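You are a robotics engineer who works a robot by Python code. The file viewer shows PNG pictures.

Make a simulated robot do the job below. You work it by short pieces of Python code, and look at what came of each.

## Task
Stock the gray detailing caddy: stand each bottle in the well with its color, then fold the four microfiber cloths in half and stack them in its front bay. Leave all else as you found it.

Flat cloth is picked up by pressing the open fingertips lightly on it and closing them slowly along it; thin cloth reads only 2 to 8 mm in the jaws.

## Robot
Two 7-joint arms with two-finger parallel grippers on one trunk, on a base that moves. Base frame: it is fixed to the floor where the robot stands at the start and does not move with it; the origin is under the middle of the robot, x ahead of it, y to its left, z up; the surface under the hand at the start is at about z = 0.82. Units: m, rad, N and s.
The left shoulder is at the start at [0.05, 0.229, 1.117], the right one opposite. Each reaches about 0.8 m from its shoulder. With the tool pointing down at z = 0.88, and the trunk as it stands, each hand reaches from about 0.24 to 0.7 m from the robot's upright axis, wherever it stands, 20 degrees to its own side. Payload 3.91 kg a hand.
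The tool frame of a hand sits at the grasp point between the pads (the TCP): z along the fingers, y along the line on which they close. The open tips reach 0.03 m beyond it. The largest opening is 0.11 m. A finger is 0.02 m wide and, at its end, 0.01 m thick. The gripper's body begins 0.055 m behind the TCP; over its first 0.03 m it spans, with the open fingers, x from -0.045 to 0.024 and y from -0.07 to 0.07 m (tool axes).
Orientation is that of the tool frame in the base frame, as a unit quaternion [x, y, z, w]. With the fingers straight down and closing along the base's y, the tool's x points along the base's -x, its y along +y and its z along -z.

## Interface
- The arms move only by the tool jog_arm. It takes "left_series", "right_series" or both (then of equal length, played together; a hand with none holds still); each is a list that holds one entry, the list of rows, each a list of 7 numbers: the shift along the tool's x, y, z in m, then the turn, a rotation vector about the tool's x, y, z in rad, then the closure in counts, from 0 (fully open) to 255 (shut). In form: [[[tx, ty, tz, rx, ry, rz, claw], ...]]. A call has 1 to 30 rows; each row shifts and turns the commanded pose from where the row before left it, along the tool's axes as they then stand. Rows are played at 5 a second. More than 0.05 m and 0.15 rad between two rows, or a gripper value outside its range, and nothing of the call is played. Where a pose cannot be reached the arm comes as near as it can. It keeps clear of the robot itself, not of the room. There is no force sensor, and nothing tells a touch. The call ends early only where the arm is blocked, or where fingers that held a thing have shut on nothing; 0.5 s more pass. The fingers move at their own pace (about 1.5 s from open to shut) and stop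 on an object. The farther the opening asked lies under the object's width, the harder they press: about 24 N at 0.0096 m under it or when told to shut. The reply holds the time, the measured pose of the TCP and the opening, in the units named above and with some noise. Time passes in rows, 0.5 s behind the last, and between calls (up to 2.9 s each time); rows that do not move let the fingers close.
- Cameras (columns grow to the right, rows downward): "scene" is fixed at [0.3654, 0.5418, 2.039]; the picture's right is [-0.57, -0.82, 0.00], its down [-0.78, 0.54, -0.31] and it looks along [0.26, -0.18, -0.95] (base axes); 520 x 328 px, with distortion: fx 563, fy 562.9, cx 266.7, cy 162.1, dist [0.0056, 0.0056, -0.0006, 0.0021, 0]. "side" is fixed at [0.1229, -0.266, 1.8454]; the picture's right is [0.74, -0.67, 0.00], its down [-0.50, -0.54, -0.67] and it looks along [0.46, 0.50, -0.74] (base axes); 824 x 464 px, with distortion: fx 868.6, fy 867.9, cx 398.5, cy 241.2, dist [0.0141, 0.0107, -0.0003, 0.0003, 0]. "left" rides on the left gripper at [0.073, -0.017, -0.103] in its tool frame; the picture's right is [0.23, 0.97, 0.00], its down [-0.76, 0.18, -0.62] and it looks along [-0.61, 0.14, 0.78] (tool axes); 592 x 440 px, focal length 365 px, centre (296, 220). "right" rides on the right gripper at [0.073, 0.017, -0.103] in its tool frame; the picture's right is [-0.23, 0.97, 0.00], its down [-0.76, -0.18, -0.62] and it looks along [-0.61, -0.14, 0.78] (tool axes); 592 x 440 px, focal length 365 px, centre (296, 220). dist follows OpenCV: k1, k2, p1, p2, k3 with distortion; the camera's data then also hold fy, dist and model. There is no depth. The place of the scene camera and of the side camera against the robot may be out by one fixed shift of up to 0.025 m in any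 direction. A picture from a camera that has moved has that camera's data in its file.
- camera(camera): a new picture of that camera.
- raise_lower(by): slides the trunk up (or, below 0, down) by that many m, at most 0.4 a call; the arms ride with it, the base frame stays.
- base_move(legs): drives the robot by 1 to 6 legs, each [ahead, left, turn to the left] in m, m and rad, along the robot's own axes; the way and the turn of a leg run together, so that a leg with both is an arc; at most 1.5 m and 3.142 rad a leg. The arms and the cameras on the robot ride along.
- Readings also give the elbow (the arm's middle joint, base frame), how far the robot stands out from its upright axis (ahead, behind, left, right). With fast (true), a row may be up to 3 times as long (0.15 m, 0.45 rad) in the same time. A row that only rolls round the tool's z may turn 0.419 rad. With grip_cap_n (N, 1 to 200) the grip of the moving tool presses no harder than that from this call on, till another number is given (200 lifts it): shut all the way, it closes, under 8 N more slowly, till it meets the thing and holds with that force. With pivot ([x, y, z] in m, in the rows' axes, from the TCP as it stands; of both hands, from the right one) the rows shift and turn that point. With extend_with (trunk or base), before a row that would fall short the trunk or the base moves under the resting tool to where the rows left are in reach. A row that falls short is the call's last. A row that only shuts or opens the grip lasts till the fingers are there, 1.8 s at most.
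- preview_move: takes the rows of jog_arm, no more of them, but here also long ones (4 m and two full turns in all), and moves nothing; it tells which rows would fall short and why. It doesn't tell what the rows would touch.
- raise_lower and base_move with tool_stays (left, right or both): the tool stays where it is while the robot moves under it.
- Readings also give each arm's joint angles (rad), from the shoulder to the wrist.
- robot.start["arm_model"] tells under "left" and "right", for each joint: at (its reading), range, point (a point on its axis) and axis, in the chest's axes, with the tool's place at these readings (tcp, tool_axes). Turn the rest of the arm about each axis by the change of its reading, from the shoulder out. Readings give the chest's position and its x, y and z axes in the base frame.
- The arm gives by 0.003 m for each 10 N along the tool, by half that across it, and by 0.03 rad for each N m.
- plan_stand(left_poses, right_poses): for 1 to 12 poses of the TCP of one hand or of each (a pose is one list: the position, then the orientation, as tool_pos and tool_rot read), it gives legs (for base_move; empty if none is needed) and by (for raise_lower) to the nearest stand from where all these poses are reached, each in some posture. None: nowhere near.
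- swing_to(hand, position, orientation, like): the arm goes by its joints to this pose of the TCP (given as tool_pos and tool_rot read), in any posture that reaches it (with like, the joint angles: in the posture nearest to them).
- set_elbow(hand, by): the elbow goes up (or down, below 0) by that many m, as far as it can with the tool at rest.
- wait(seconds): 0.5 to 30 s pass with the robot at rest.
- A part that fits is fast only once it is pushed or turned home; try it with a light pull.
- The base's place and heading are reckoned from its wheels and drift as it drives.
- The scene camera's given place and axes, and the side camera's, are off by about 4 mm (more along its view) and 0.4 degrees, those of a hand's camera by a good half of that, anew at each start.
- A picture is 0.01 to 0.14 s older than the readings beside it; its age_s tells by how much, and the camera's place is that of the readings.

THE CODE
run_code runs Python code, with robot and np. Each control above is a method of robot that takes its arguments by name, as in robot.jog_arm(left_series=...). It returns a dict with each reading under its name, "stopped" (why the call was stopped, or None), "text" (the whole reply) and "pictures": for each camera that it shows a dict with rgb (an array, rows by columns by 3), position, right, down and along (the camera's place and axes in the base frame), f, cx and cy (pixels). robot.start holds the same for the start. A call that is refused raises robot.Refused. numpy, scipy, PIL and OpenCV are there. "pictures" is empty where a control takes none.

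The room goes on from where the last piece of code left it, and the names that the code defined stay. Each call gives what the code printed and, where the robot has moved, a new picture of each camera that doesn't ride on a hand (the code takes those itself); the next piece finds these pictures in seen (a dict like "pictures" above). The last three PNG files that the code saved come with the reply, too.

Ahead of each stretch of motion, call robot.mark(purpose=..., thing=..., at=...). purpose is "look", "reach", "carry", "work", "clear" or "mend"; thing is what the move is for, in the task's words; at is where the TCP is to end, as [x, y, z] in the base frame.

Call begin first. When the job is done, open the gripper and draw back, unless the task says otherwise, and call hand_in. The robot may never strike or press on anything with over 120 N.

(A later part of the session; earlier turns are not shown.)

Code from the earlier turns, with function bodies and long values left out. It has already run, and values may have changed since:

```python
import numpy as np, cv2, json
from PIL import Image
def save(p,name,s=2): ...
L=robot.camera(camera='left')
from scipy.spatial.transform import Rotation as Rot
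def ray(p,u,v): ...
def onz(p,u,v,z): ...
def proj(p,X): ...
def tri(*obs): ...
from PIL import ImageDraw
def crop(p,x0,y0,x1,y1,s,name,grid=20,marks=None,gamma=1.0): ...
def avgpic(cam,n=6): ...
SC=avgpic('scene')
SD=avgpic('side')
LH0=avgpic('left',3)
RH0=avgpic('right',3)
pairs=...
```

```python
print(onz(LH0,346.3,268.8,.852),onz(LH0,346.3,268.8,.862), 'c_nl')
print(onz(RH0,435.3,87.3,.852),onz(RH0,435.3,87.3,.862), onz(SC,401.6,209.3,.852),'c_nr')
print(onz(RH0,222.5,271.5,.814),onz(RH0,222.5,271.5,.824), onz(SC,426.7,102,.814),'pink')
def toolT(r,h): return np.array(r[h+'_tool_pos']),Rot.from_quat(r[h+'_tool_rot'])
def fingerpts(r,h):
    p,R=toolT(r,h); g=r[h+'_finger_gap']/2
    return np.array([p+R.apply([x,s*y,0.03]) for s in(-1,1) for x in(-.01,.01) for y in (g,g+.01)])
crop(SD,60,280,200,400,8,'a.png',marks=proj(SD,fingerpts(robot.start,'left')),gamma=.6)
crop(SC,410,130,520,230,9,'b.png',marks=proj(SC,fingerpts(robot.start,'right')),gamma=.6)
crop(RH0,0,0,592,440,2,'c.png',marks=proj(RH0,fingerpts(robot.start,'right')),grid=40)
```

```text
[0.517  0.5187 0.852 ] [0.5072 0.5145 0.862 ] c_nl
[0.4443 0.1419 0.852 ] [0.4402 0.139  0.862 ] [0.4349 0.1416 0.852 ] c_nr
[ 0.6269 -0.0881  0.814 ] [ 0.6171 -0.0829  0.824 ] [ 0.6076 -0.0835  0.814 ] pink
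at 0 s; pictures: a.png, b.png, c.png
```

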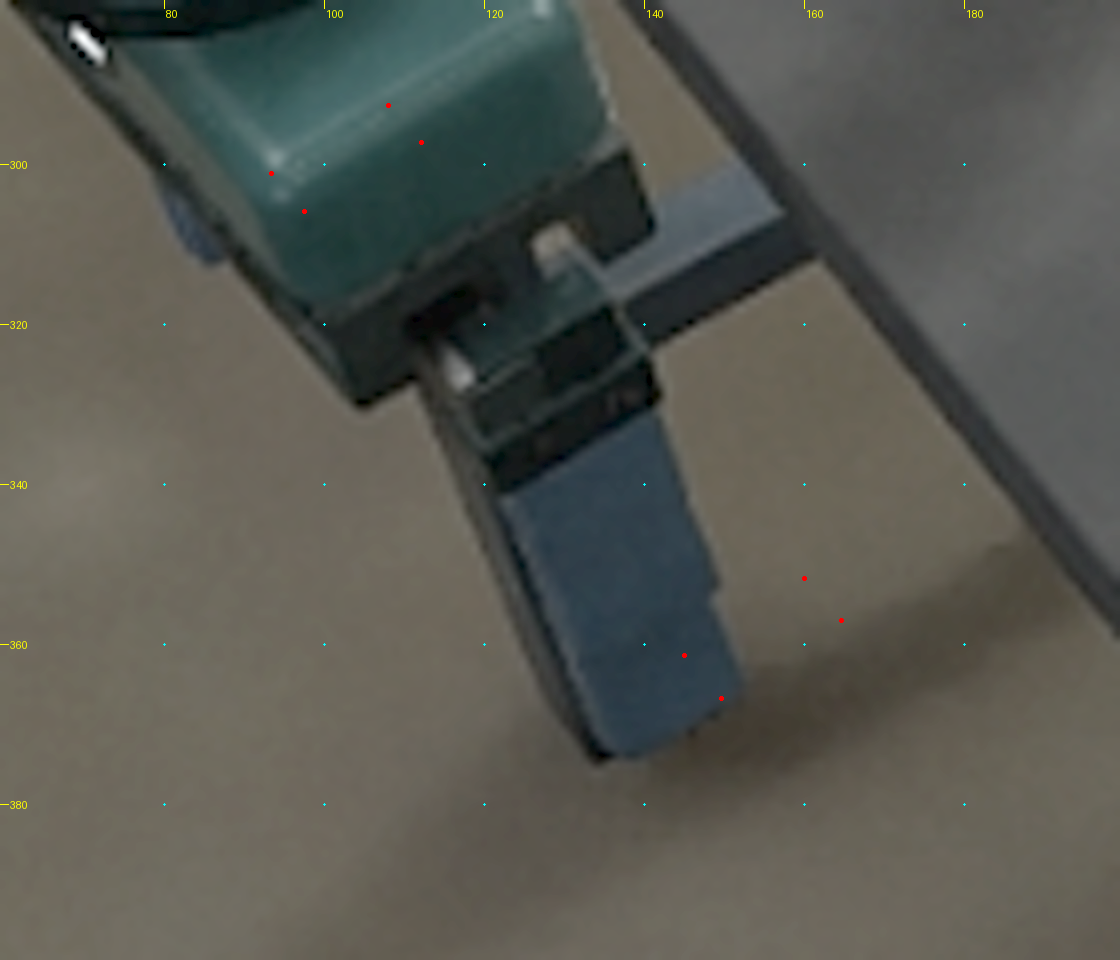

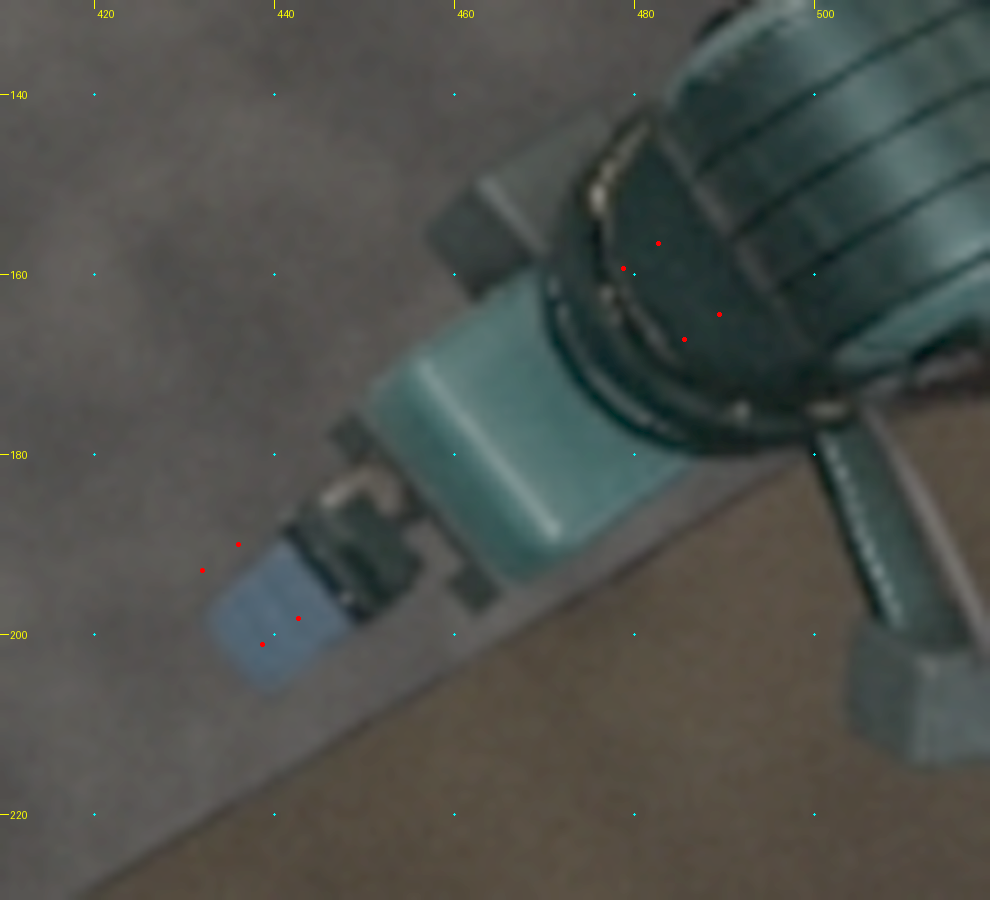

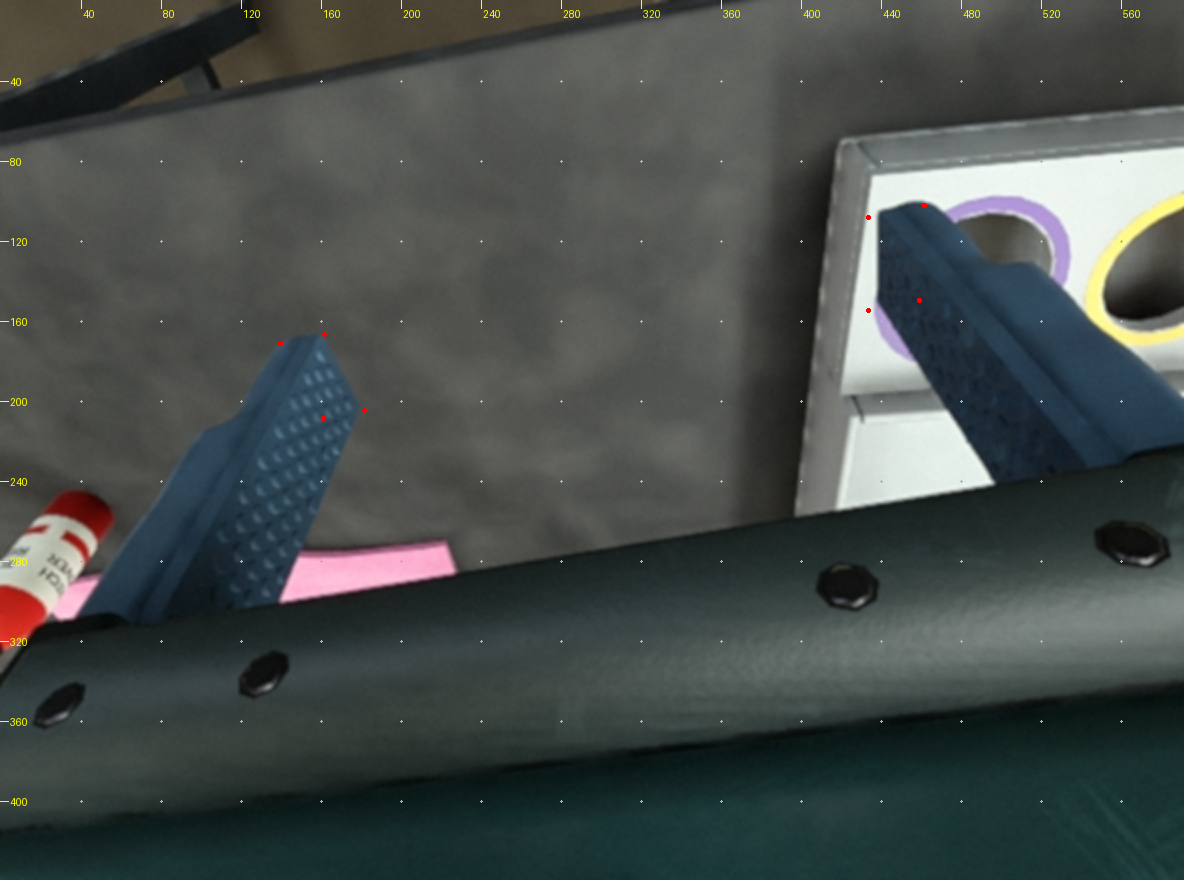

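```python
from scipy.optimize import least_squares
def adj(p,dp,dr):
    q=dict(p);R=Rot.from_rotvec(dr)
    q['position']=np.array(p['position'])+dp
    for k in('right','down','along'): q[k]=R.apply(p[k])
    return q
obs=[]
for k,(a,b) in pairs.items():
    obs+= [(k,'SC',a),(k,'SD',b)]
obs+=[('c_nl','L',(346.3,268.8)),('c_nr','R',(435.3,87.3)),('c_nr','SC',(401.6,209.3)),('pk_nl','R',(222.5,271.5)),('pk_nl','SC',(426.7,102)),
 ('bay_nr','R',(424.5,208.5)),('bay_nr','SC',(381.7,171.0)),('w_blue','L',(155.8,247.5))]
fpL=fingerpts(robot.start,'left');fpR=fingerpts(robot.start,'right')
known=[('SD',fpL[1],(136.5,374.8)),('SD',fpL[3],(152.5,365.5)),('SC',fpR[5],(439.5,207)),('SC',fpR[7],(432.5,199))]
print(proj(SD,fpL[[1,3]]),proj(SC,fpR[[5,7]]))
known=[('SD',(fpL[1]+fpL[3])/2,(144.3,370.2)),('SC',(fpR[5]+fpR[7])/2,(436,203))]
names=sorted({o[0] for o in obs});cams={'SC':SC,'SD':SD,'L':LH0,'R':RH0}
X0=np.array([tri(*[(cams[c],*uv) for n,c,uv in obs if n==k])[0] for k in names])
def mk(x):
    s=x[:3];C={}
    for i,c in enumerate(cams):
        C[c]=adj(cams[c],x[3+6*i:6+6*i]+(s if c[0]=='S' else 0),x[6+6*i:9+6*i])
    return C,dict(zip(names,x[27:].reshape(-1,3)))
def res(x):
    C,X=mk(x);r=[]
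    for n,c,uv in obs: r+=list((proj(C[c],X[n])-uv)/(0.5 if c[0]=='S' else 1))
    for c,P,uv in known: r+=list((proj(C[c],P)-uv)/2)
    r+=list(x[:3]/.015)
    for i,c in enumerate(cams):
        r+=list(x[3+6*i:6+6*i]/.003)+list(x[6+6*i:9+6*i]/(.005 if c[0]=='S' else .004))
    for grp in (['w_white','w_red','w_green','w_blue','c_nl','c_nr'],['bay_nl','bay_fl','bay_fr','bay_nr'],['or_nr','or_fr','te_nr','pk_fl','ye_nl','pk_nl']):
        z=np.array([X[n][2] for n in grp]); r+=list((z-z.mean())/.0007)
    return np.array(r)
s=least_squares(res,np.r_[np.zeros(27),X0.ravel()],x_scale=.01)
C,X=mk(s.x);print(s.cost,s.x[:3],s.x[3:27].reshape(4,6))
for n in names: print(n,X[n])
SCc,SDc=C['SC'],C['SD']
zt=X['sign_nl'][2]-.003
print('table corner',onz(SDc,12,115,zt),'left edge',onz(SDc,280,0,zt),'far',onz(SDc,440,5,zt),onz(SDc,824,287,zt),'near',onz(SDc,205,385,zt),onz(SCc,420,228,zt))
print('foot L',onz(LH0,495,98,0.03),onz(LH0,591,185,0.03),onz(LH0,520,128,.03),'foot R',onz(RH0,125,10,.03),onz(RH0,0,58,.03))
print('other leg',onz(SDc,677,35,0))
for z in (0,.2,.4,.8,1.1,1.3): print(z,onz(SCc,480,315,z),onz(SCc,430,328,z),onz(SDc,30,440,z))
crop(SC,320,220,520,328,6,'a.png',gamma=.55)
crop(SD,0,0,824,464,1.6,'b.png',gamma=.55,grid=50)
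```

```text
[[164.7123 357.0611]
 [149.682  366.8055]] [[432.0011 192.8608]
 [438.6929 201.0682]]
31.503481148165218 [ 0.0094  0.0025 -0.0102] [[ 0.0002  0.0004 -0.0035 -0.0127 -0.0013  0.0013]
 [ 0.0002 -0.0003  0.0031  0.0019 -0.0051 -0.0027]
 [-0.0003  0.0012 -0.0017 -0.0006  0.0008  0.0018]
 [ 0.0038 -0.0013  0.0028  0.0001 -0.0016 -0.0032]]
bay_fl [0.8163 0.4655 0.8824]
bay_fr [0.7613 0.0915 0.8827]
bay_nl [0.5894 0.4979 0.8824]
bay_nr [0.5337 0.1253 0.8824]
c_nl [0.4992 0.5129 0.8665]
c_nr [0.4445 0.1373 0.8661]
cap_b [0.6509 0.6132 0.9621]
cap_g [ 0.6706 -0.0074  0.9466]
cap_p [ 0.7704 -0.027   0.9722]
cap_w [0.7438 0.5392 0.9164]
cap_y [0.5211 0.6059 0.9692]
or_fr [0.924  0.7408 0.8317]
or_nr [0.6682 0.7633 0.8321]
pk_fl [ 0.8733 -0.1155  0.8314]
pk_nl [ 0.6155 -0.083   0.8319]
sign_nl [0.8614 0.5127 0.8264]
sign_tl [0.906  0.5136 1.0862]
te_nr [0.9537 0.7585 0.8318]
w_blue [0.5161 0.3128 0.8662]
w_green [0.5253 0.3743 0.8663]
w_red [0.5337 0.4298 0.8663]
w_white [0.5409 0.4792 0.8664]
ye_nl [ 0.8987 -0.1294  0.8315]
table corner [0.4596 1.1324 0.8234] left edge [1.056  1.1116 0.8234] far [1.295  0.8679 0.8234] [ 1.1794 -0.0792  0.8234] near [0.3891 0.4058 0.8234] [0.3928 0.1155 0.8234]
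foot L [0.4952 1.081  0.03  ] [0.703  1.5965 0.03  ] [0.5654 1.2147 0.03  ] foot R [ 0.4039 -0.4082  0.03  ] [ 0.4349 -0.811   0.03  ]
other leg [2.7407 1.0529 0.    ]
0 [ 0.049  -0.1549  0.    ] [0.1132 0.0168 0.    ] [0.2061 1.0998 0.    ]
0.2 [ 0.0812 -0.0858  0.2   ] [0.1391 0.069  0.2   ] [0.1981 0.9515 0.2   ]
0.4 [ 0.1134 -0.0168  0.4   ] [0.1649 0.1211 0.4   ] [0.1901 0.8031 0.4   ]
0.8 [0.1778 0.1214 0.8   ] [0.2166 0.2253 0.8   ] [0.1741 0.5064 0.8   ]
1.1 [0.2261 0.225  1.1   ] [0.2554 0.3035 1.1   ] [0.1621 0.2839 1.1   ]
1.3 [0.2583 0.2941 1.3   ] [0.2813 0.3556 1.3   ] [0.1541 0.1355 1.3   ]
at 0 s; pictures: a.png, b.png
```

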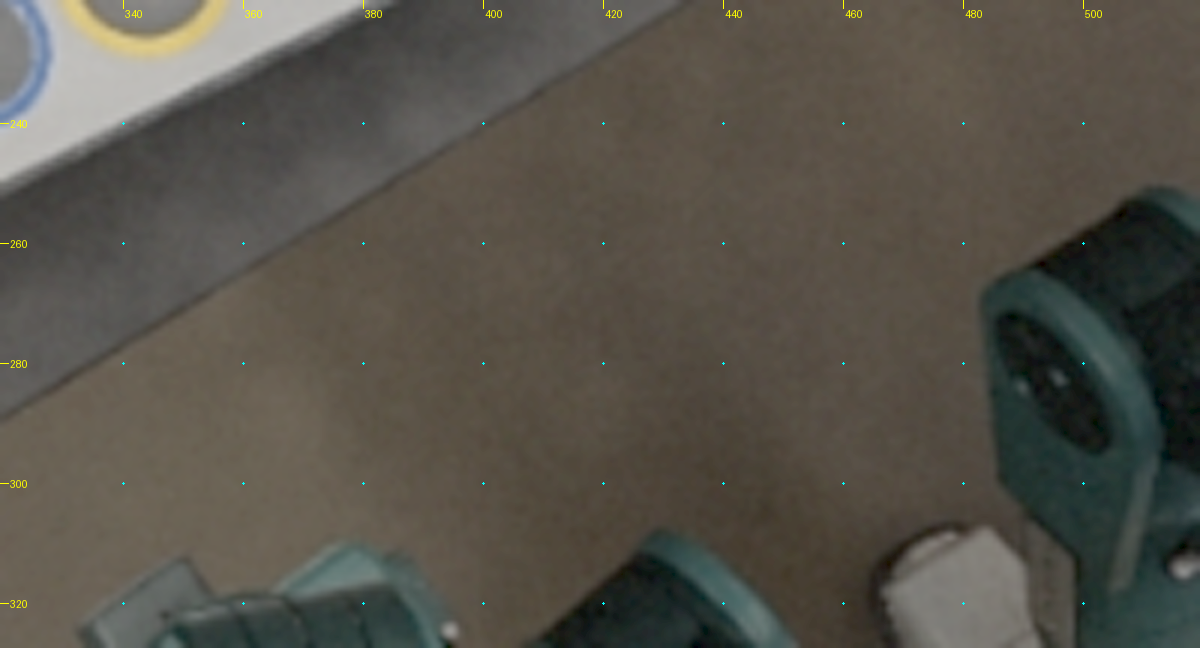

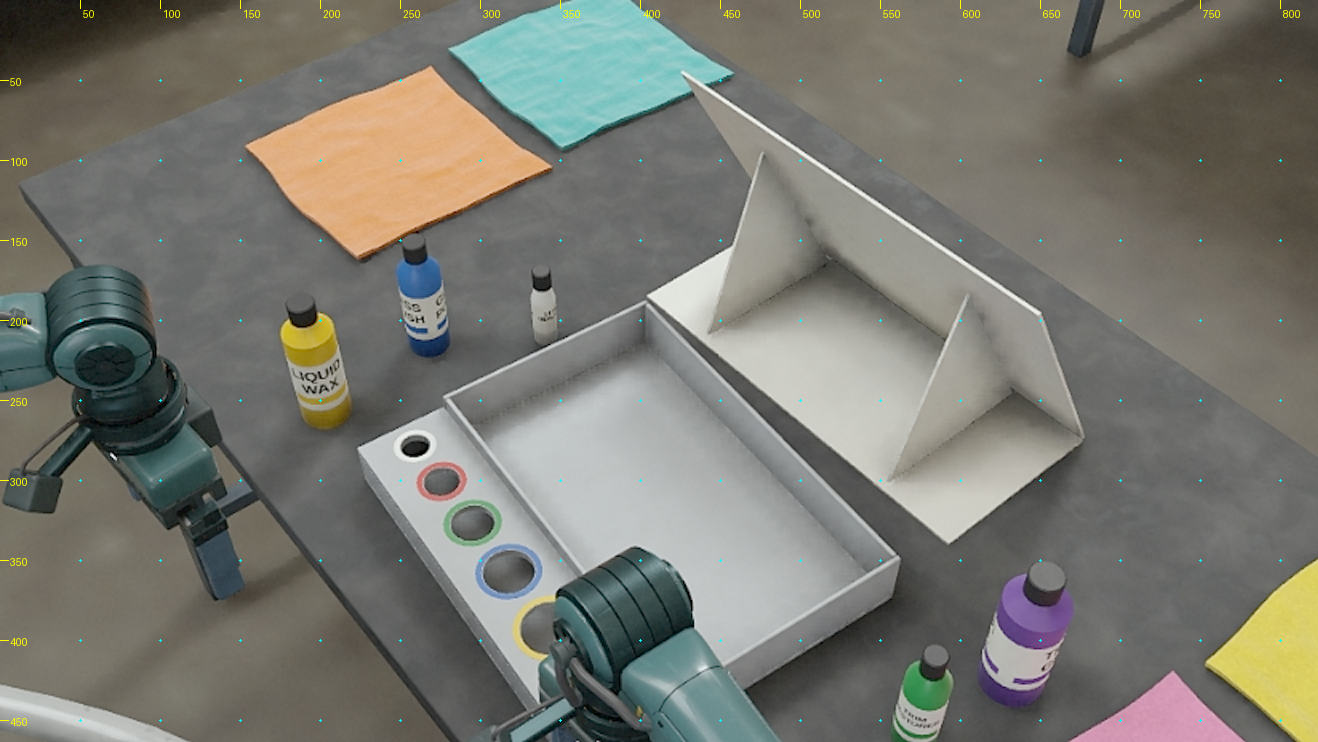

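```python
def rect(p,z,x0,x1,y0,y1,res=.002,name=None,gamma=.7,grid=.1,pts=None):
    xs=np.arange(x1,x0,-res);ys=np.arange(y1,y0,-res)
    G=np.stack(np.meshgrid(xs,ys,indexing='ij'),-1).reshape(-1,2)
    W=np.c_[G,np.full(len(G),z)]-p['position']
    c=np.stack([W@p['right'],W@p['down'],W@p['along']],1)
    x=c[:,0]/c[:,2];y=c[:,1]/c[:,2];d=np.array(p.get('dist',np.zeros(5)));r2=x*x+y*y
    k=1+d[0]*r2+d[1]*r2*r2
    xd=x*k+2*d[2]*x*y+d[3]*(r2+2*x*x);yd=y*k+d[2]*(r2+2*y*y)+2*d[3]*x*y
    u=(xd*p['f']+p['cx']);v=(yd*p.get('fy',p['f'])+p['cy']);u[c[:,2]<=0]=-99
    im=cv2.remap(p['rgb'],u.reshape(len(xs),-1).astype(np.float32),v.reshape(len(xs),-1).astype(np.float32),cv2.INTER_CUBIC)
    raw=im
    I=Image.fromarray((255*(im/255.)**gamma).astype(np.uint8));D=ImageDraw.Draw(I)
    if grid:
        for gx in np.arange(np.ceil(x0/grid)*grid,x1,grid):
            D.text((2,(x1-gx)/res-5),'%.2f'%gx,fill=(255,255,0))
            for gy in np.arange(np.ceil(y0/grid)*grid,y1,grid):
                U,V=(y1-gy)/res,(x1-gx)/res;D.ellipse([U-1,V-1,U+1,V+1],fill=(0,255,255))
        for gy in np.arange(np.ceil(y0/grid)*grid,y1,grid): D.text(((y1-gy)/res-10,2),'%.2f'%gy,fill=(255,255,0))
    if pts is not None:
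        for q in pts:
            U,V=(y1-q[1])/res,(x1-q[0])/res;D.ellipse([U-2,V-2,U+2,V+2],fill=(255,0,0))
    if name:I.save(name)
    return I
rect(SD,.81,.2,1.4,-.5,1.3,.0014,'a.png');rect(SC,.81,.2,1.4,-.5,1.3,.0014,'b.png')
r=res(s.x);print([(o[0],o[1],r[2*i:2*i+2].round(1)) for i,o in enumerate(obs) if abs(r[2*i:2*i+2]).max()>1.2], r[2*len(obs):2*len(obs)+4])
```

```text
[('c_nl', 'SC', array([-0.9, -1.9])), ('sign_tl', 'SC', array([0.6, 3.8])), ('sign_tl', 'SD', array([ 2.7, -1.7]))] [ 0.9113 -0.7129  0.1177  0.3317]
at 0 s; pictures: a.png, b.png
```

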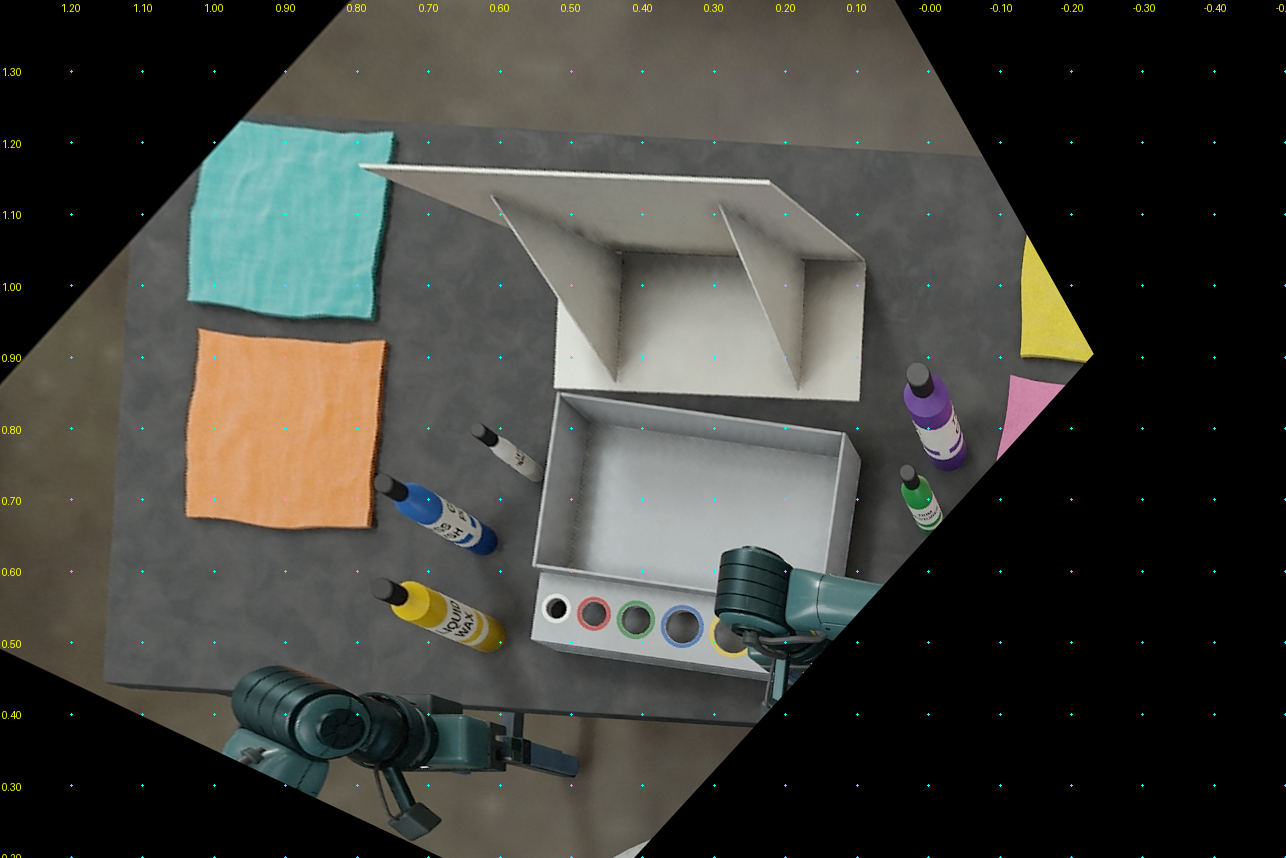

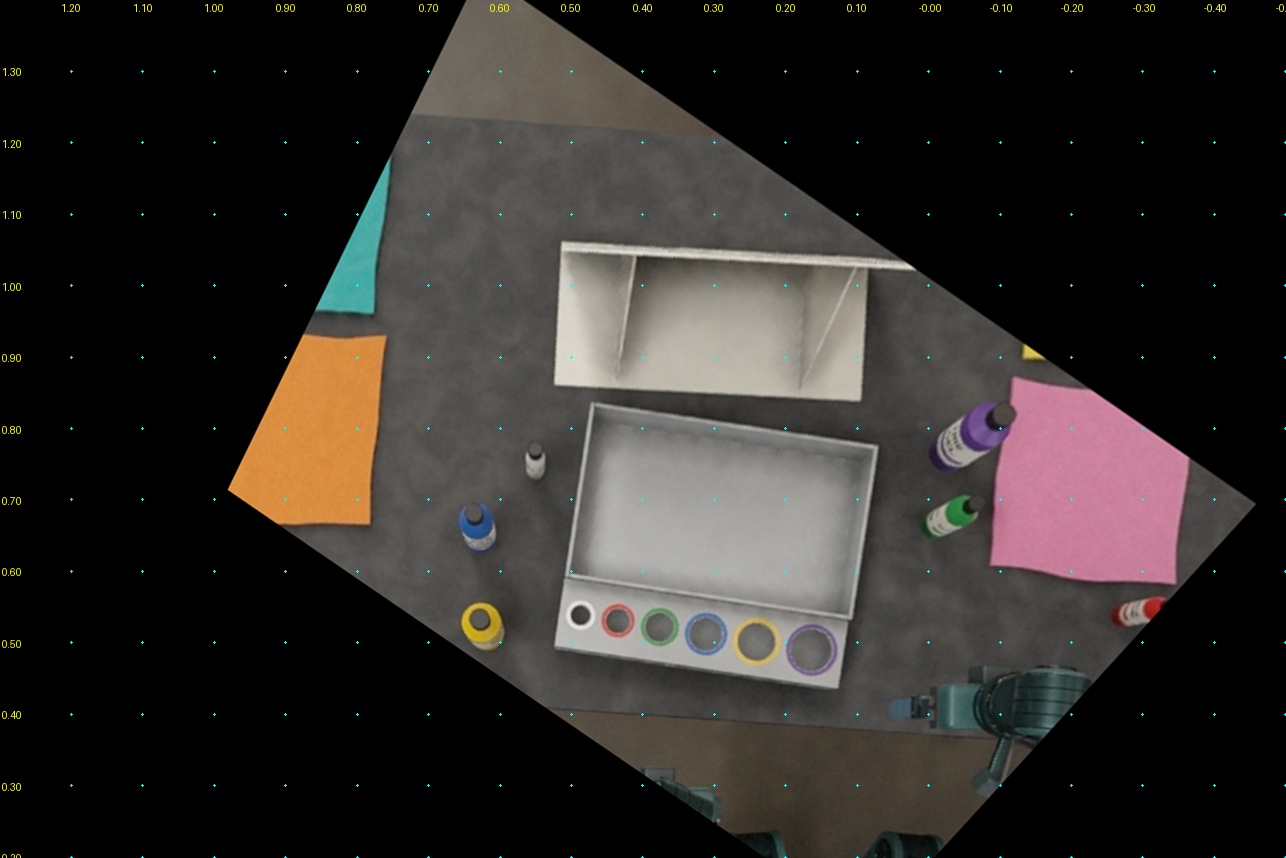

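```python
obs=[o for o in obs if o[0]!='sign_tl']
obs=[(o if (o[0],o[1])!=('c_nl','SC') else ('c_nl','SC',(239.6,289.6))) for o in obs]
names=sorted({o[0] for o in obs})
X0=np.array([tri(*[(cams[c],*uv) for n,c,uv in obs if n==k])[0] for k in names])
s=least_squares(res,np.r_[np.zeros(27),X0.ravel()],x_scale=.01)
C,X=mk(s.x);print(s.cost,s.x[:3],s.x[3:27].reshape(4,6))
for n in names: print(n,X[n])
SCc,SDc=C['SC'],C['SD']
def Q(yaw=0,tilt=0,side=0):
    # fingers down; yaw about base z; tilt>0: fingers lean forward (away from the robot)
    return Rot.from_euler('z',yaw)*Rot.from_euler('y',-tilt)*Rot.from_euler('x',side)*Rot.from_quat([0,1,0,0])
def pose(p,R): return list(map(float,p))+list(map(float,R.as_quat()))
for nm,l,r_ in [('bottles',[[.52,.61,.96],[.65,.61,.95],[.745,.54,.91],[.54,.48,.92],[.51,.25,.97]],[[.77,-.03,.96],[.67,-.01,.94],[.55,-.27,.92],[.534,.43,.93],[.5,.17,.97]]),
   ('orange',[[.8,1.0,.85]],[[.8,.78,.85]]),('teal',[[1.09,1.0,.85]],[[1.09,.78,.85]]),('yel',[[1.03,-.15,.85]],[[1.03,-.37,.85]])]:
    try:
        o=robot.plan_stand(left_poses=[pose(p,Q()) for p in l],right_poses=[pose(p,Q()) for p in r_]);print(nm,o if o is None else o['text'])
    except Exception as e: print(nm,e)
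```

```text
11.748215266963365 [ 0.0107 -0.0004 -0.0063] [[ 0.0011 -0.0012  0.     -0.0075  0.0013  0.0027]
 [-0.0007  0.0012 -0.0003  0.0026 -0.0054 -0.0012]
 [-0.0004  0.0019 -0.0016 -0.0001  0.0009  0.002 ]
 [ 0.0039 -0.0015  0.0023  0.0003 -0.0014 -0.0032]]
bay_fl [0.8176 0.4674 0.8816]
bay_fr [0.7625 0.0922 0.882 ]
bay_nl [0.5899 0.4995 0.8816]
bay_nr [0.5341 0.1252 0.8816]
c_nl [0.5    0.5142 0.8657]
c_nr [0.4446 0.1371 0.8654]
cap_b [0.6519 0.6154 0.961 ]
cap_g [ 0.6713 -0.0073  0.9469]
cap_p [ 0.7712 -0.0267  0.9725]
cap_w [0.745  0.5413 0.9153]
cap_y [0.5215 0.6078 0.9683]
or_fr [0.9263 0.7448 0.8299]
or_nr [0.6693 0.7671 0.8302]
pk_fl [ 0.8754 -0.1148  0.8298]
pk_nl [ 0.6165 -0.0836  0.8302]
sign_nl [0.8632 0.5153 0.8249]
te_nr [0.9561 0.7627 0.83  ]
w_blue [0.5165 0.3135 0.8655]
w_green [0.5257 0.3752 0.8656]
w_red [0.5341 0.4309 0.8655]
w_white [0.5413 0.4806 0.8656]
ye_nl [ 0.9008 -0.1288  0.8298]
bottles legs: [[0.225, 0.225, 0.0]]
by: 0.0
orange legs: [[0.3, 0.825, 0.0]]
by: 0.0
teal legs: None
by: None
yel legs: [[0.975, -0.825, 0.0], [0.0, 0.0, 1.047]]
by: -0.1
at 0 s; pictures: scene, side
```

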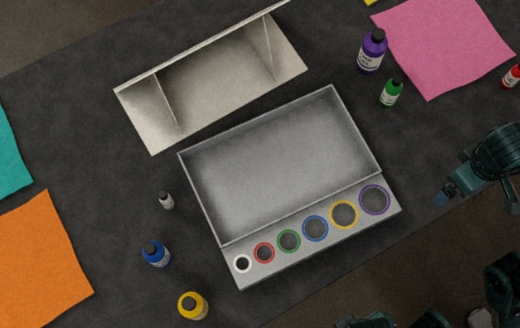

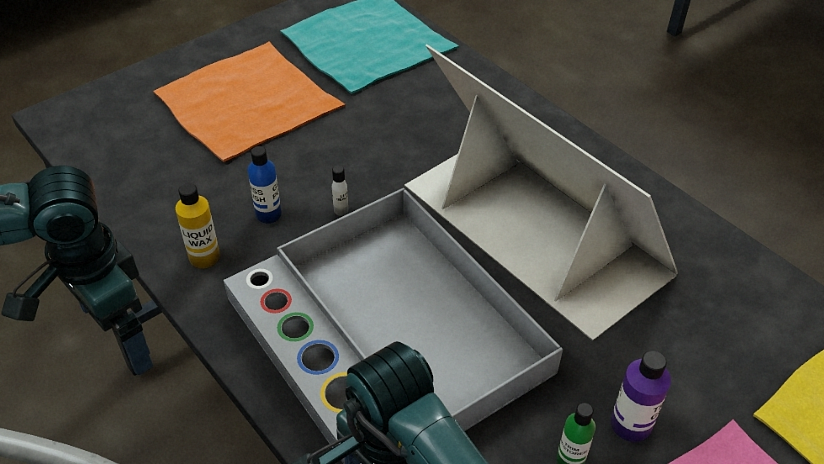

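```python
from scipy.spatial.transform import Slerp
from scipy.ndimage import gaussian_filter1d
print(L.keys())
rect(SCc,.8655,.43,.60,.11,.54,.0003,'a.png',grid=.02,gamma=.8)
AM=robot.start['arm_model']
def fk(h,q,allpts=False):
    m=AM[h];R=np.eye(3);t=np.zeros(3);pts=[]
    for i in range(7):
        p=np.array(m['point'][i]);pts.append(R@p+t)
        Ri=Rot.from_rotvec(np.array(m['axis'][i])*(q[i]-m['at'][i])).as_matrix()
        t=t+R@(p-Ri@p);R=R@Ri
    P=R@np.array(m['tcp'])+t;Rt=Rot.from_matrix(R@np.array(m['tool_axes']).T)
    return (P,Rt,pts) if allpts else (P,Rt)
def ik(h,P,R,q0,base=(0,0,0),cz=1.117):
    Rb=Rot.from_euler('z',base[2]);P=Rb.inv().apply(np.array(P)-[base[0],base[1],cz]);R=Rb.inv()*R
    rg=np.array(AM[h]['range']);q0=np.clip(q0,rg[:,0]+1e-3,rg[:,1]-1e-3)
    def f(q):
        p,r=fk(h,q);return np.r_[(p-P)*100,(r*R.inv()).as_rotvec()*30,(q-q0)*.05]
    s=least_squares(f,q0,bounds=(rg[:,0],rg[:,1]));return s.x,np.linalg.norm(s.fun[:3])/100,np.linalg.norm(s.fun[3:6])/30
for x in (.85,.9,.95,1.0,1.05):
    for y in (.3,.85,-.15):
        o=robot.plan_stand(left_poses=[pose([x,y+.11,.85],Q(-np.pi/2))],right_poses=[pose([x,y-.11,.85],Q(np.pi/2))]);print(x,y,o['text'].replace('\n',' '))
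```

```text
dict_keys(['stopped', 'text', 'taken', 'pictures'])
0.85 0.3 legs: None by: None
0.85 0.85 legs: [[0.3, 0.825, 0.0]] by: -0.1
0.85 -0.15 legs: None by: None
0.9 0.3 legs: None by: None
0.9 0.85 legs: [[0.3, 0.825, 0.0]] by: -0.1
0.9 -0.15 legs: None by: None
0.95 0.3 legs: None by: None
0.95 0.85 legs: None by: None
0.95 -0.15 legs: None by: None
1.0 0.3 legs: None by: None
1.0 0.85 legs: None by: None
1.0 -0.15 legs: None by: None
1.05 0.3 legs: None by: None
1.05 0.85 legs: None by: None
1.05 -0.15 legs: None by: None
at 0 s; pictures: scene, side, a.png
```

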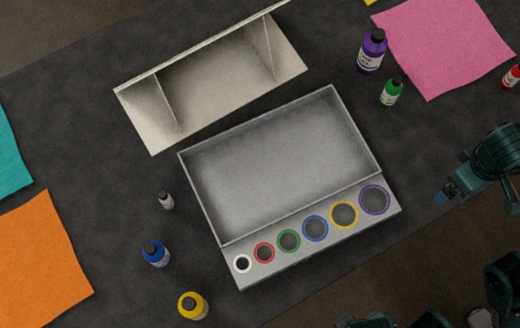

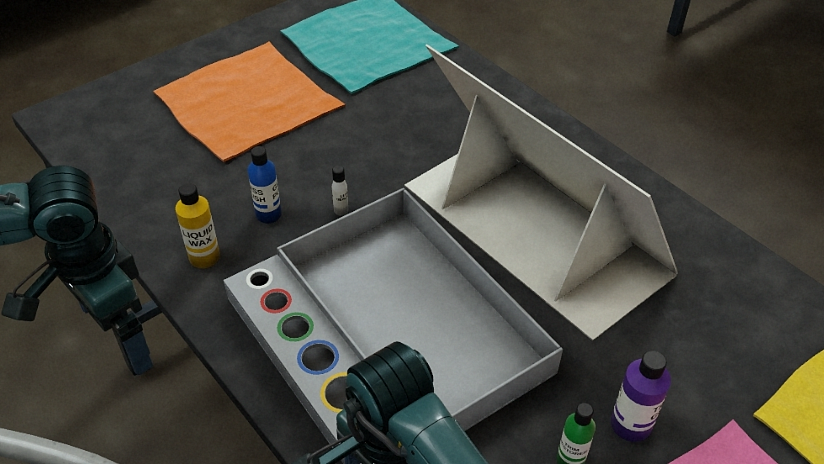

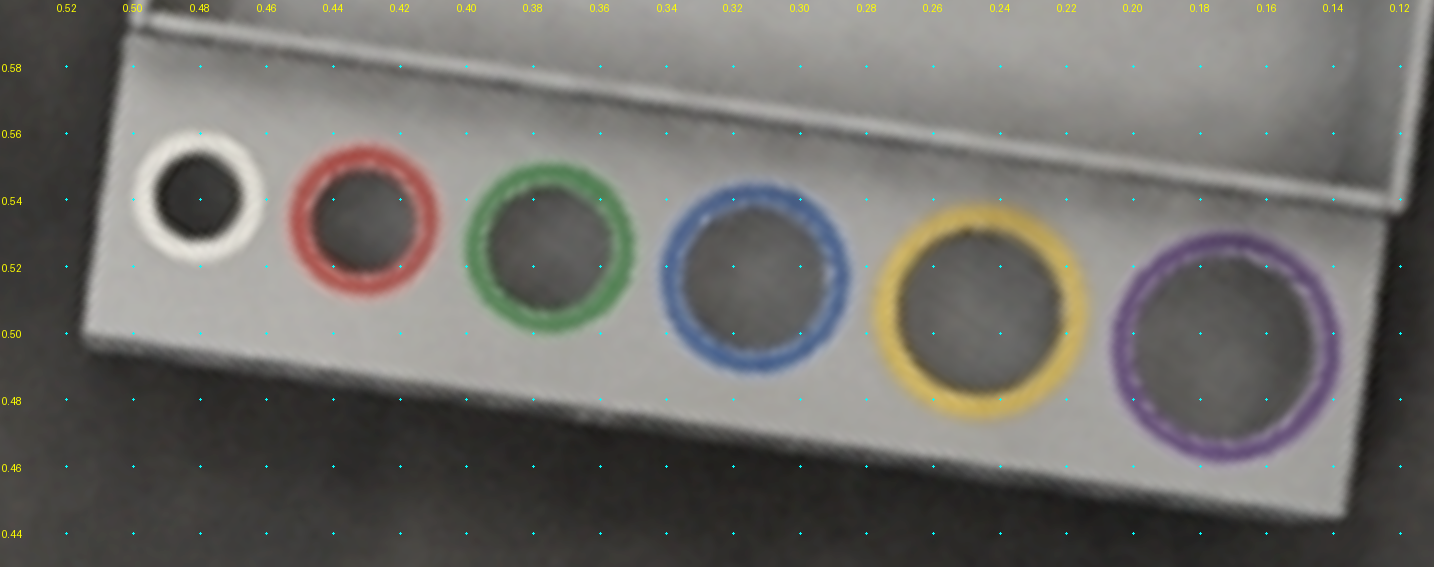

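```python
WELL={'white':(.5411,.4805,.013),'red':(.534,.4308,.016),'green':(.5257,.375,.019),'blue':(.5165,.3135,.022),'yellow':(.5067,.246,.025),'purple':(.496,.1722,.028)}
print('red base',onz(SCc,505.7,83,.824), 'cap guess')
B=(.18,.27,0)
for h,lst in (('left',[((.5215,.608,.98),0),((.5067,.246,1.04),-.6),((.652,.615,.97),0),((.5165,.3135,1.03),-.6),((.745,.541,.925),0),((.541,.48,1.0),-.3)]),
              ('right',[((.771,-.027,.985),0),((.771,-.027,1.06),0.3),((.496,.172,1.05),.5),((.671,-.007,.96),.3),((.5257,.375,1.03),.8),((.545,-.27,.945),0),((.534,.431,1.02),.8),((.534,.431,.95),.8),((.534,.431,.95),0)])):
    q=np.array(robot.start[h+'_joint angles'])
    for P,yaw in lst:
        q,e1,e2=ik(h,P,Q(yaw),q,B);print(h,P,yaw,q.round(2),round(e1,4),round(e2,3),'elbow',(fk(h,q,True)[2][3]+[B[0],B[1],1.117]).round(2))
```

```text
red base [ 0.5503 -0.2735  0.824 ] cap guess
left (0.5215, 0.608, 0.98) 0 [-0.21  2.16  0.12  2.19  2.   -1.15  0.62] 0.0 0.0 elbow [0.29 0.75 1.28]
left (0.5067, 0.246, 1.04) -0.6 [-1.15  2.57  1.54  2.15  1.96 -1.39  0.96] 0.0757 0.158 elbow [0.48 0.65 1.23]
left (0.652, 0.615, 0.97) 0 [-1.15  2.09  1.15  1.67  1.77 -1.5   0.57] 0.0 0.0 elbow [0.39 0.76 1.18]
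left (0.5165, 0.3135, 1.03) -0.6 [-1.15  2.57  1.5   2.12  1.95 -1.47  0.92] 0.0281 0.059 elbow [0.48 0.65 1.23]
left (0.745, 0.541, 0.925) 0 [-1.15  2.57  0.81  1.28  2.09 -1.2   0.47] 0.003 0.006 elbow [0.48 0.66 1.21]
left (0.541, 0.48, 1.0) -0.3 [-0.72  2.29  0.84  2.17  2.   -1.27  0.75] 0.0 0.0 elbow [0.38 0.72 1.27]
right (0.771, -0.027, 0.985) 0 [ 1.66  0.64 -1.54  1.05 -1.55  1.68 -2.73] 0.0 0.0 elbow [ 0.49 -0.13  1.14]
right (0.771, -0.027, 1.06) 0.3 [ 1.75  0.61 -1.45  1.03 -1.57  1.83 -3.  ] 0.0084 0.025 elbow [ 0.49 -0.12  1.17]
right (0.496, 0.172, 1.05) 0.5 [ 1.85  0.63 -1.41  2.17 -1.2   1.71 -2.06] 0.0 0.0 elbow [ 0.48 -0.12  1.19]
right (0.671, -0.007, 0.96) 0.3 [ 1.67  0.91 -1.6   1.64 -1.51  1.61 -2.71] 0.0 0.0 elbow [ 0.43 -0.19  1.14]
right (0.5257, 0.375, 1.03) 0.8 [ 1.82 -0.05 -1.49  1.58 -1.32  1.64 -2.3 ] 0.0 0.0 elbow [0.53 0.08 1.19]
right (0.545, -0.27, 0.945) 0 [ 1.13  1.59 -1.08  1.7  -1.57  1.62 -3.  ] 0.0097 0.037 elbow [ 0.24 -0.27  1.12]
right (0.534, 0.431, 1.02) 0.8 [ 1.61 -0.26 -1.3   1.34 -1.59  1.83 -2.34] 0.0 0.0 elbow [0.52 0.14 1.13]
right (0.534, 0.431, 0.95) 0.8 [ 1.49 -0.24 -1.42  1.38 -1.68  1.72 -2.33] 0.0 0.0 elbow [0.53 0.13 1.1 ]
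right (0.534, 0.431, 0.95) 0 [ 1.47 -0.24 -1.39  1.39 -1.71  1.75 -1.53] 0.0 0.0 elbow [0.52 0.13 1.09]
at 0 s; pictures: none, as the robot has not moved
```

```python
ST={'r':robot.start}
GR={'left':0.,'right':0.}
def cnt(gap): return float(np.clip(255*(1-gap/.11),0,255))
def cur(h): return toolT(ST['r'],h)
def upd(r):
    if 'left_tool_pos' in r: ST['r']=r
    return r
def show(r=None):
    r=r or ST['r']
    print('t',r['clock'],'stopped',r['stopped'],'base',r['robot x, y, heading'],'chest z',r['chest position'][2])
    for h in('left','right'):
        p,R=toolT(r,h);print(' ',h,p,'zyx',(R*Q().inv()).as_euler('ZYX',degrees=True).round(1),'gap',r[h+'_finger_gap'],'q',np.round(r[h+'_joint angles'],2),'elb',np.round(r[h+'_elbow'],2))
def dense(p0,R0,g0,wps,blend=.03):
    # wps: (pos, Rot or None, gap or None, speed or None); returns a fine path with rounded corners and time per step
    P=[np.array(p0,float)];Rs=[R0];G=[g0];V=[]
    for w in wps:
        w=list(w)+[None]*(4-len(w))
        P.append(np.array(w[0],float));Rs.append(w[1] if w[1] is not None else Rs[-1]);G.append(cnt(w[2]) if w[2] is not None else G[-1]);V.append(w[3] or .2)
    T=[0]
    for i in range(len(V)):
        T.append(T[-1]+max(np.linalg.norm(P[i+1]-P[i])/V[i],(Rs[i+1]*Rs[i].inv()).magnitude()/.65,1e-3))
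    return np.array(T),np.array(P),Rs,np.array(G)
def sample(T,P,Rs,G,n=None,sm=.45):
    # box-smoothed (width sm s) piecewise-linear path: eases in and out, rounds the corners
    tot=T[-1]+sm
    if n is None: n=max(1,int(np.ceil(tot/.2)))
    ts=np.arange(1,n+1)/n*tot
    sl=Slerp(T,Rot.concatenate(Rs));out=[]
    for t in ts:
        w=np.clip(t-np.linspace(0,sm,15),0,T[-1])
        out.append((np.array([np.interp(w,T,P[:,k]).mean() for k in range(3)]),sl(w).mean(),float(np.interp(w,T,G).mean())))
    return out
def torows(p0,R0,seq):
    rows=[];p=np.array(p0);R=R0
    for P,Rn,g in seq:
        rows.append([*map(float,R.inv().apply(P-p)),*map(float,(R.inv()*Rn).as_rotvec()),float(round(g))]);p,R=P,Rn
    return rows
def plan(left=None,right=None,sm=.45,sync=True,start=None):
    D={h:dense(*((start or {}).get(h) or cur(h)),GR[h],w) for h,w in(('left',left),('right',right)) if w}
    n=max(int(np.ceil((d[0][-1]+sm)/.2)) for d in D.values());rows={}
    for h,d in D.items():
        seq=sample(*d,n=n if sync else None,sm=sm);seq+=[seq[-1]]*(n-len(seq))
        rows[h]=torows(d[1][0],d[2][0],seq)
    return rows
def play(rows,**kw):
    n=len(next(iter(rows.values())));k=int(np.ceil(n/30));m=int(np.ceil(n/k))
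    for i in range(0,n,m):
        r=upd(robot.jog_arm(**{h+'_series':[v[i:i+m]] for h,v in rows.items()},**kw))
        for h,v in rows.items(): GR[h]=v[min(i+m,n)-1][6]
        if r['stopped']: print('STOPPED',r['text']);break
    return r
def prev(rows):
    out=[]
    n=len(next(iter(rows.values())))
    return robot.preview_move(**{h+'_series':[v[:30]] for h,v in rows.items()})['text']
def move(left=None,right=None,sm=.45,sync=True,**kw):
    return play(plan(left,right,sm,sync),**kw)
YW=-np.pi/2
b=np.array([.18,.27,0])
print(prev(plan(left=[(np.array([.5215,.608,1.03])-b,Q(YW)),(np.array([.5067,.246,1.04])-b,Q(YW))])))
print(prev(plan(left=[(np.array([.5215,.608,1.03])-b,Q(YW)),(np.array([.745,.541,.925])-b,Q(YW))])))
print(prev(plan(right=[(np.array([.771,-.027,.985])-b,Q(YW))])))
for h,lst,q in (('left',[(.5215,.608,1.04),(.5215,.608,.98),(.5067,.246,1.04),(.652,.615,.97),(.5165,.3135,1.03),(.745,.541,.925),(.541,.48,1.0),(.6,.38,.87),(.78,.38,.87)],np.array([1.5,1.,1.4,1.9,1.6,-1.6,0])),
              ('right',[(.771,-.027,.985),(.771,-.027,1.06),(.496,.172,1.05),(.671,-.007,.96),(.5257,.375,1.03),(.55,-.27,.945),(.534,.431,1.02),(.534,.431,.95),(.6,.16,.87),(.78,.16,.87)],np.array(robot.start['right_joint angles']))):
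    for P in lst:
        q,e1,e2=ik(h,P,Q(YW),q,B);print(h,P,q.round(2),round(e1,4),round(e2,3),'elbow',(fk(h,q,True)[2][3]+[B[0],B[1],1.117]).round(2))
```

```text
every row is in reach
every row is in reach
every row is in reach
left (0.5215, 0.608, 1.04) [ 1.25  1.31 -0.79  2.13  1.75 -2.01 -0.74] 0.0 0.0 elbow [0.32 0.79 1.1 ]
left (0.5215, 0.608, 0.98) [ 1.11  1.38 -0.87  2.19  1.64 -1.82 -0.78] 0.0 0.0 elbow [0.3 0.8 1.1]
left (0.5067, 0.246, 1.04) [ 1.55  0.14 -1.18  1.88  1.68 -1.94  0.19] 0.0 0.0 elbow [0.54 0.52 1.12]
left (0.652, 0.615, 0.97) [ 1.4   1.06 -1.2   1.67  1.5  -1.79 -0.99] 0.0 0.0 elbow [0.4  0.76 1.09]
left (0.5165, 0.3135, 1.03) [ 1.62  0.4  -1.27  2.03  1.76 -1.84  0.09] 0.0 0.0 elbow [0.52 0.6  1.14]
left (0.745, 0.541, 0.925) [ 1.49  0.7  -1.44  1.26  1.49 -1.63 -1.01] 0.0 0.0 elbow [0.48 0.68 1.1 ]
left (0.541, 0.48, 1.0) [ 1.62  0.99 -1.36  2.17  1.74 -1.76 -0.37] 0.0 0.0 elbow [0.42 0.75 1.13]
left (0.6, 0.38, 0.87) [ 1.4   0.61 -1.55  1.88  1.41 -1.54 -0.3 ] 0.0 0.0 elbow [0.49 0.66 1.07]
left (0.78, 0.38, 0.87) [ 1.44  0.23 -1.52  0.91  1.46 -1.51 -0.9 ] 0.0 0.0 elbow [0.53 0.55 1.08]
right (0.771, -0.027, 0.985) [ 1.67  0.64 -1.55  1.05 -1.54  1.68 -1.16] 0.0 0.0 elbow [ 0.49 -0.13  1.14]
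right (0.771, -0.027, 1.06) [ 1.79  0.59 -1.53  0.95 -1.52  1.81 -1.2 ] 0.0 0.0 elbow [ 0.49 -0.11  1.18]
right (0.496, 0.172, 1.05) [ 1.94  0.63 -1.5   2.17 -1.16  1.64 -0.01] 0.0 0.0 elbow [ 0.47 -0.13  1.21]
right (0.671, -0.007, 0.96) [ 1.74  0.91 -1.71  1.64 -1.46  1.56 -0.84] 0.0 0.0 elbow [ 0.43 -0.19  1.15]
right (0.5257, 0.375, 1.03) [ 1.91 -0.04 -1.58  1.58 -1.23  1.55  0.05] 0.0 0.0 elbow [0.52 0.07 1.22]
right (0.55, -0.27, 0.945) [ 1.77  1.57 -1.72  1.63 -1.57  1.63 -1.51] 0.0 0.0 elbow [ 0.25 -0.27  1.12]
right (0.534, 0.431, 1.02) [ 1.89 -0.23 -1.59  1.34 -1.25  1.55 -0.01] 0.0 0.0 elbow [0.51 0.13 1.21]
right (0.534, 0.431, 0.95) [ 1.78 -0.24 -1.7   1.39 -1.34  1.44  0.02] 0.0 0.0 elbow [0.52 0.13 1.18]
right (0.6, 0.16, 0.87) [ 1.71  0.57 -1.93  1.88 -1.54  1.27 -0.29] 0.0 0.0 elbow [ 0.5  -0.11  1.15]
right (0.78, 0.16, 0.87) [ 1.58  0.22 -1.83  0.91 -1.4   1.38 -0.9 ] 0.0 0.0 elbow [ 0.54 -0.01  1.11]
at 0 s; pictures: scene, side
```

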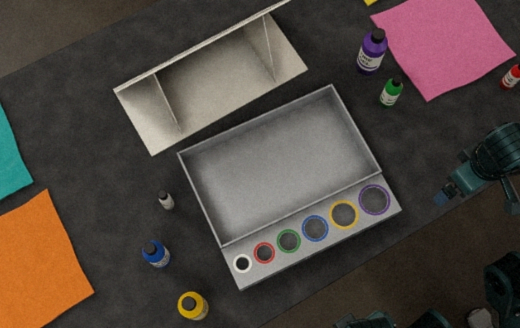

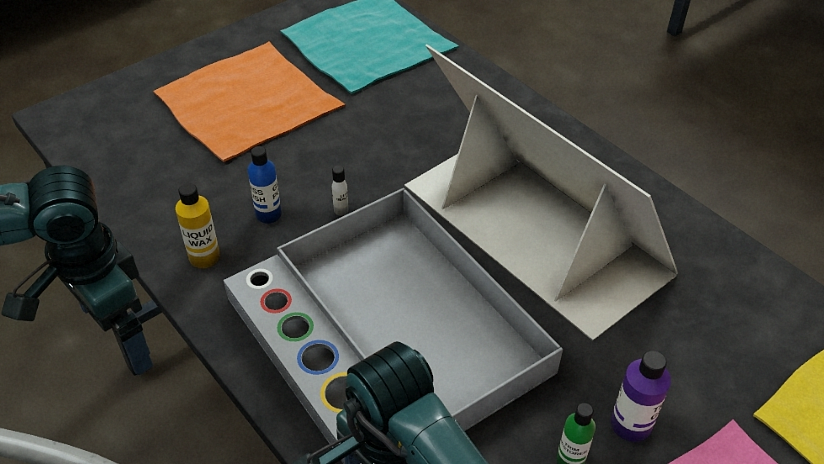

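```python
robot.mark(purpose='reach',thing='purple bottle',at=[.771,-.027,1.025])
r=upd(robot.base_move(legs=[[.18,.27,0]]));show()
if not r['stopped']:
    rows=plan(left=[((.5215,.608,1.025),Q(YW),.06)],right=[((.70,.08,1.04),Q(-1.1),.075),((.771,-.027,1.028),Q(YW),.06)])
    t=prev(rows);print(t)
    if t.startswith('every'):
        play(rows);show()
        Lp=avgpic('left',3);Rp=avgpic('right',3)
        crop(Lp,0,0,592,440,2,'l.png',grid=40,marks=[proj(Lp,X['cap_y'])]);crop(Rp,0,0,592,440,2,'r.png',grid=40,marks=[proj(Rp,X['cap_p'])])
```

```text
t 2.9 stopped None base [0.1791, 0.2674, 0.004] chest z 1.1173
  left [0.4812 0.6809 1.0397] zyx [-0.1 -0.3 -0.2] gap 0.1101 q [ 0.38  2.   -0.24  2.12  2.   -1.5   0.4 ] elb [0.2  0.78 1.24]
  right [0.5871 0.3194 1.0084] zyx [ 0.5 -0.2 -0.3] gap 0.1101 q [ 1.7   0.11 -1.47  1.56 -1.44  1.69 -1.69] elb [0.54 0.03 1.16]
every row is in reach
t 6.4 stopped None base [0.179, 0.2671, 0.004] chest z 1.1172
  left [0.5218 0.6075 1.025 ] zyx [-90.2   0.1  -0.2] gap 0.06 q [-0.23  2.    0.37  2.13  1.99 -1.44 -0.91] elb [0.28 0.78 1.24]
  right [ 0.7711 -0.0273  1.0275] zyx [-90.    0.2  -0.1] gap 0.0609 q [ 1.73  0.6  -1.51  0.98 -1.54  1.76 -1.18] elb [ 0.49 -0.12  1.16]
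at 6 s; pictures: scene, side, l.png, r.png
```

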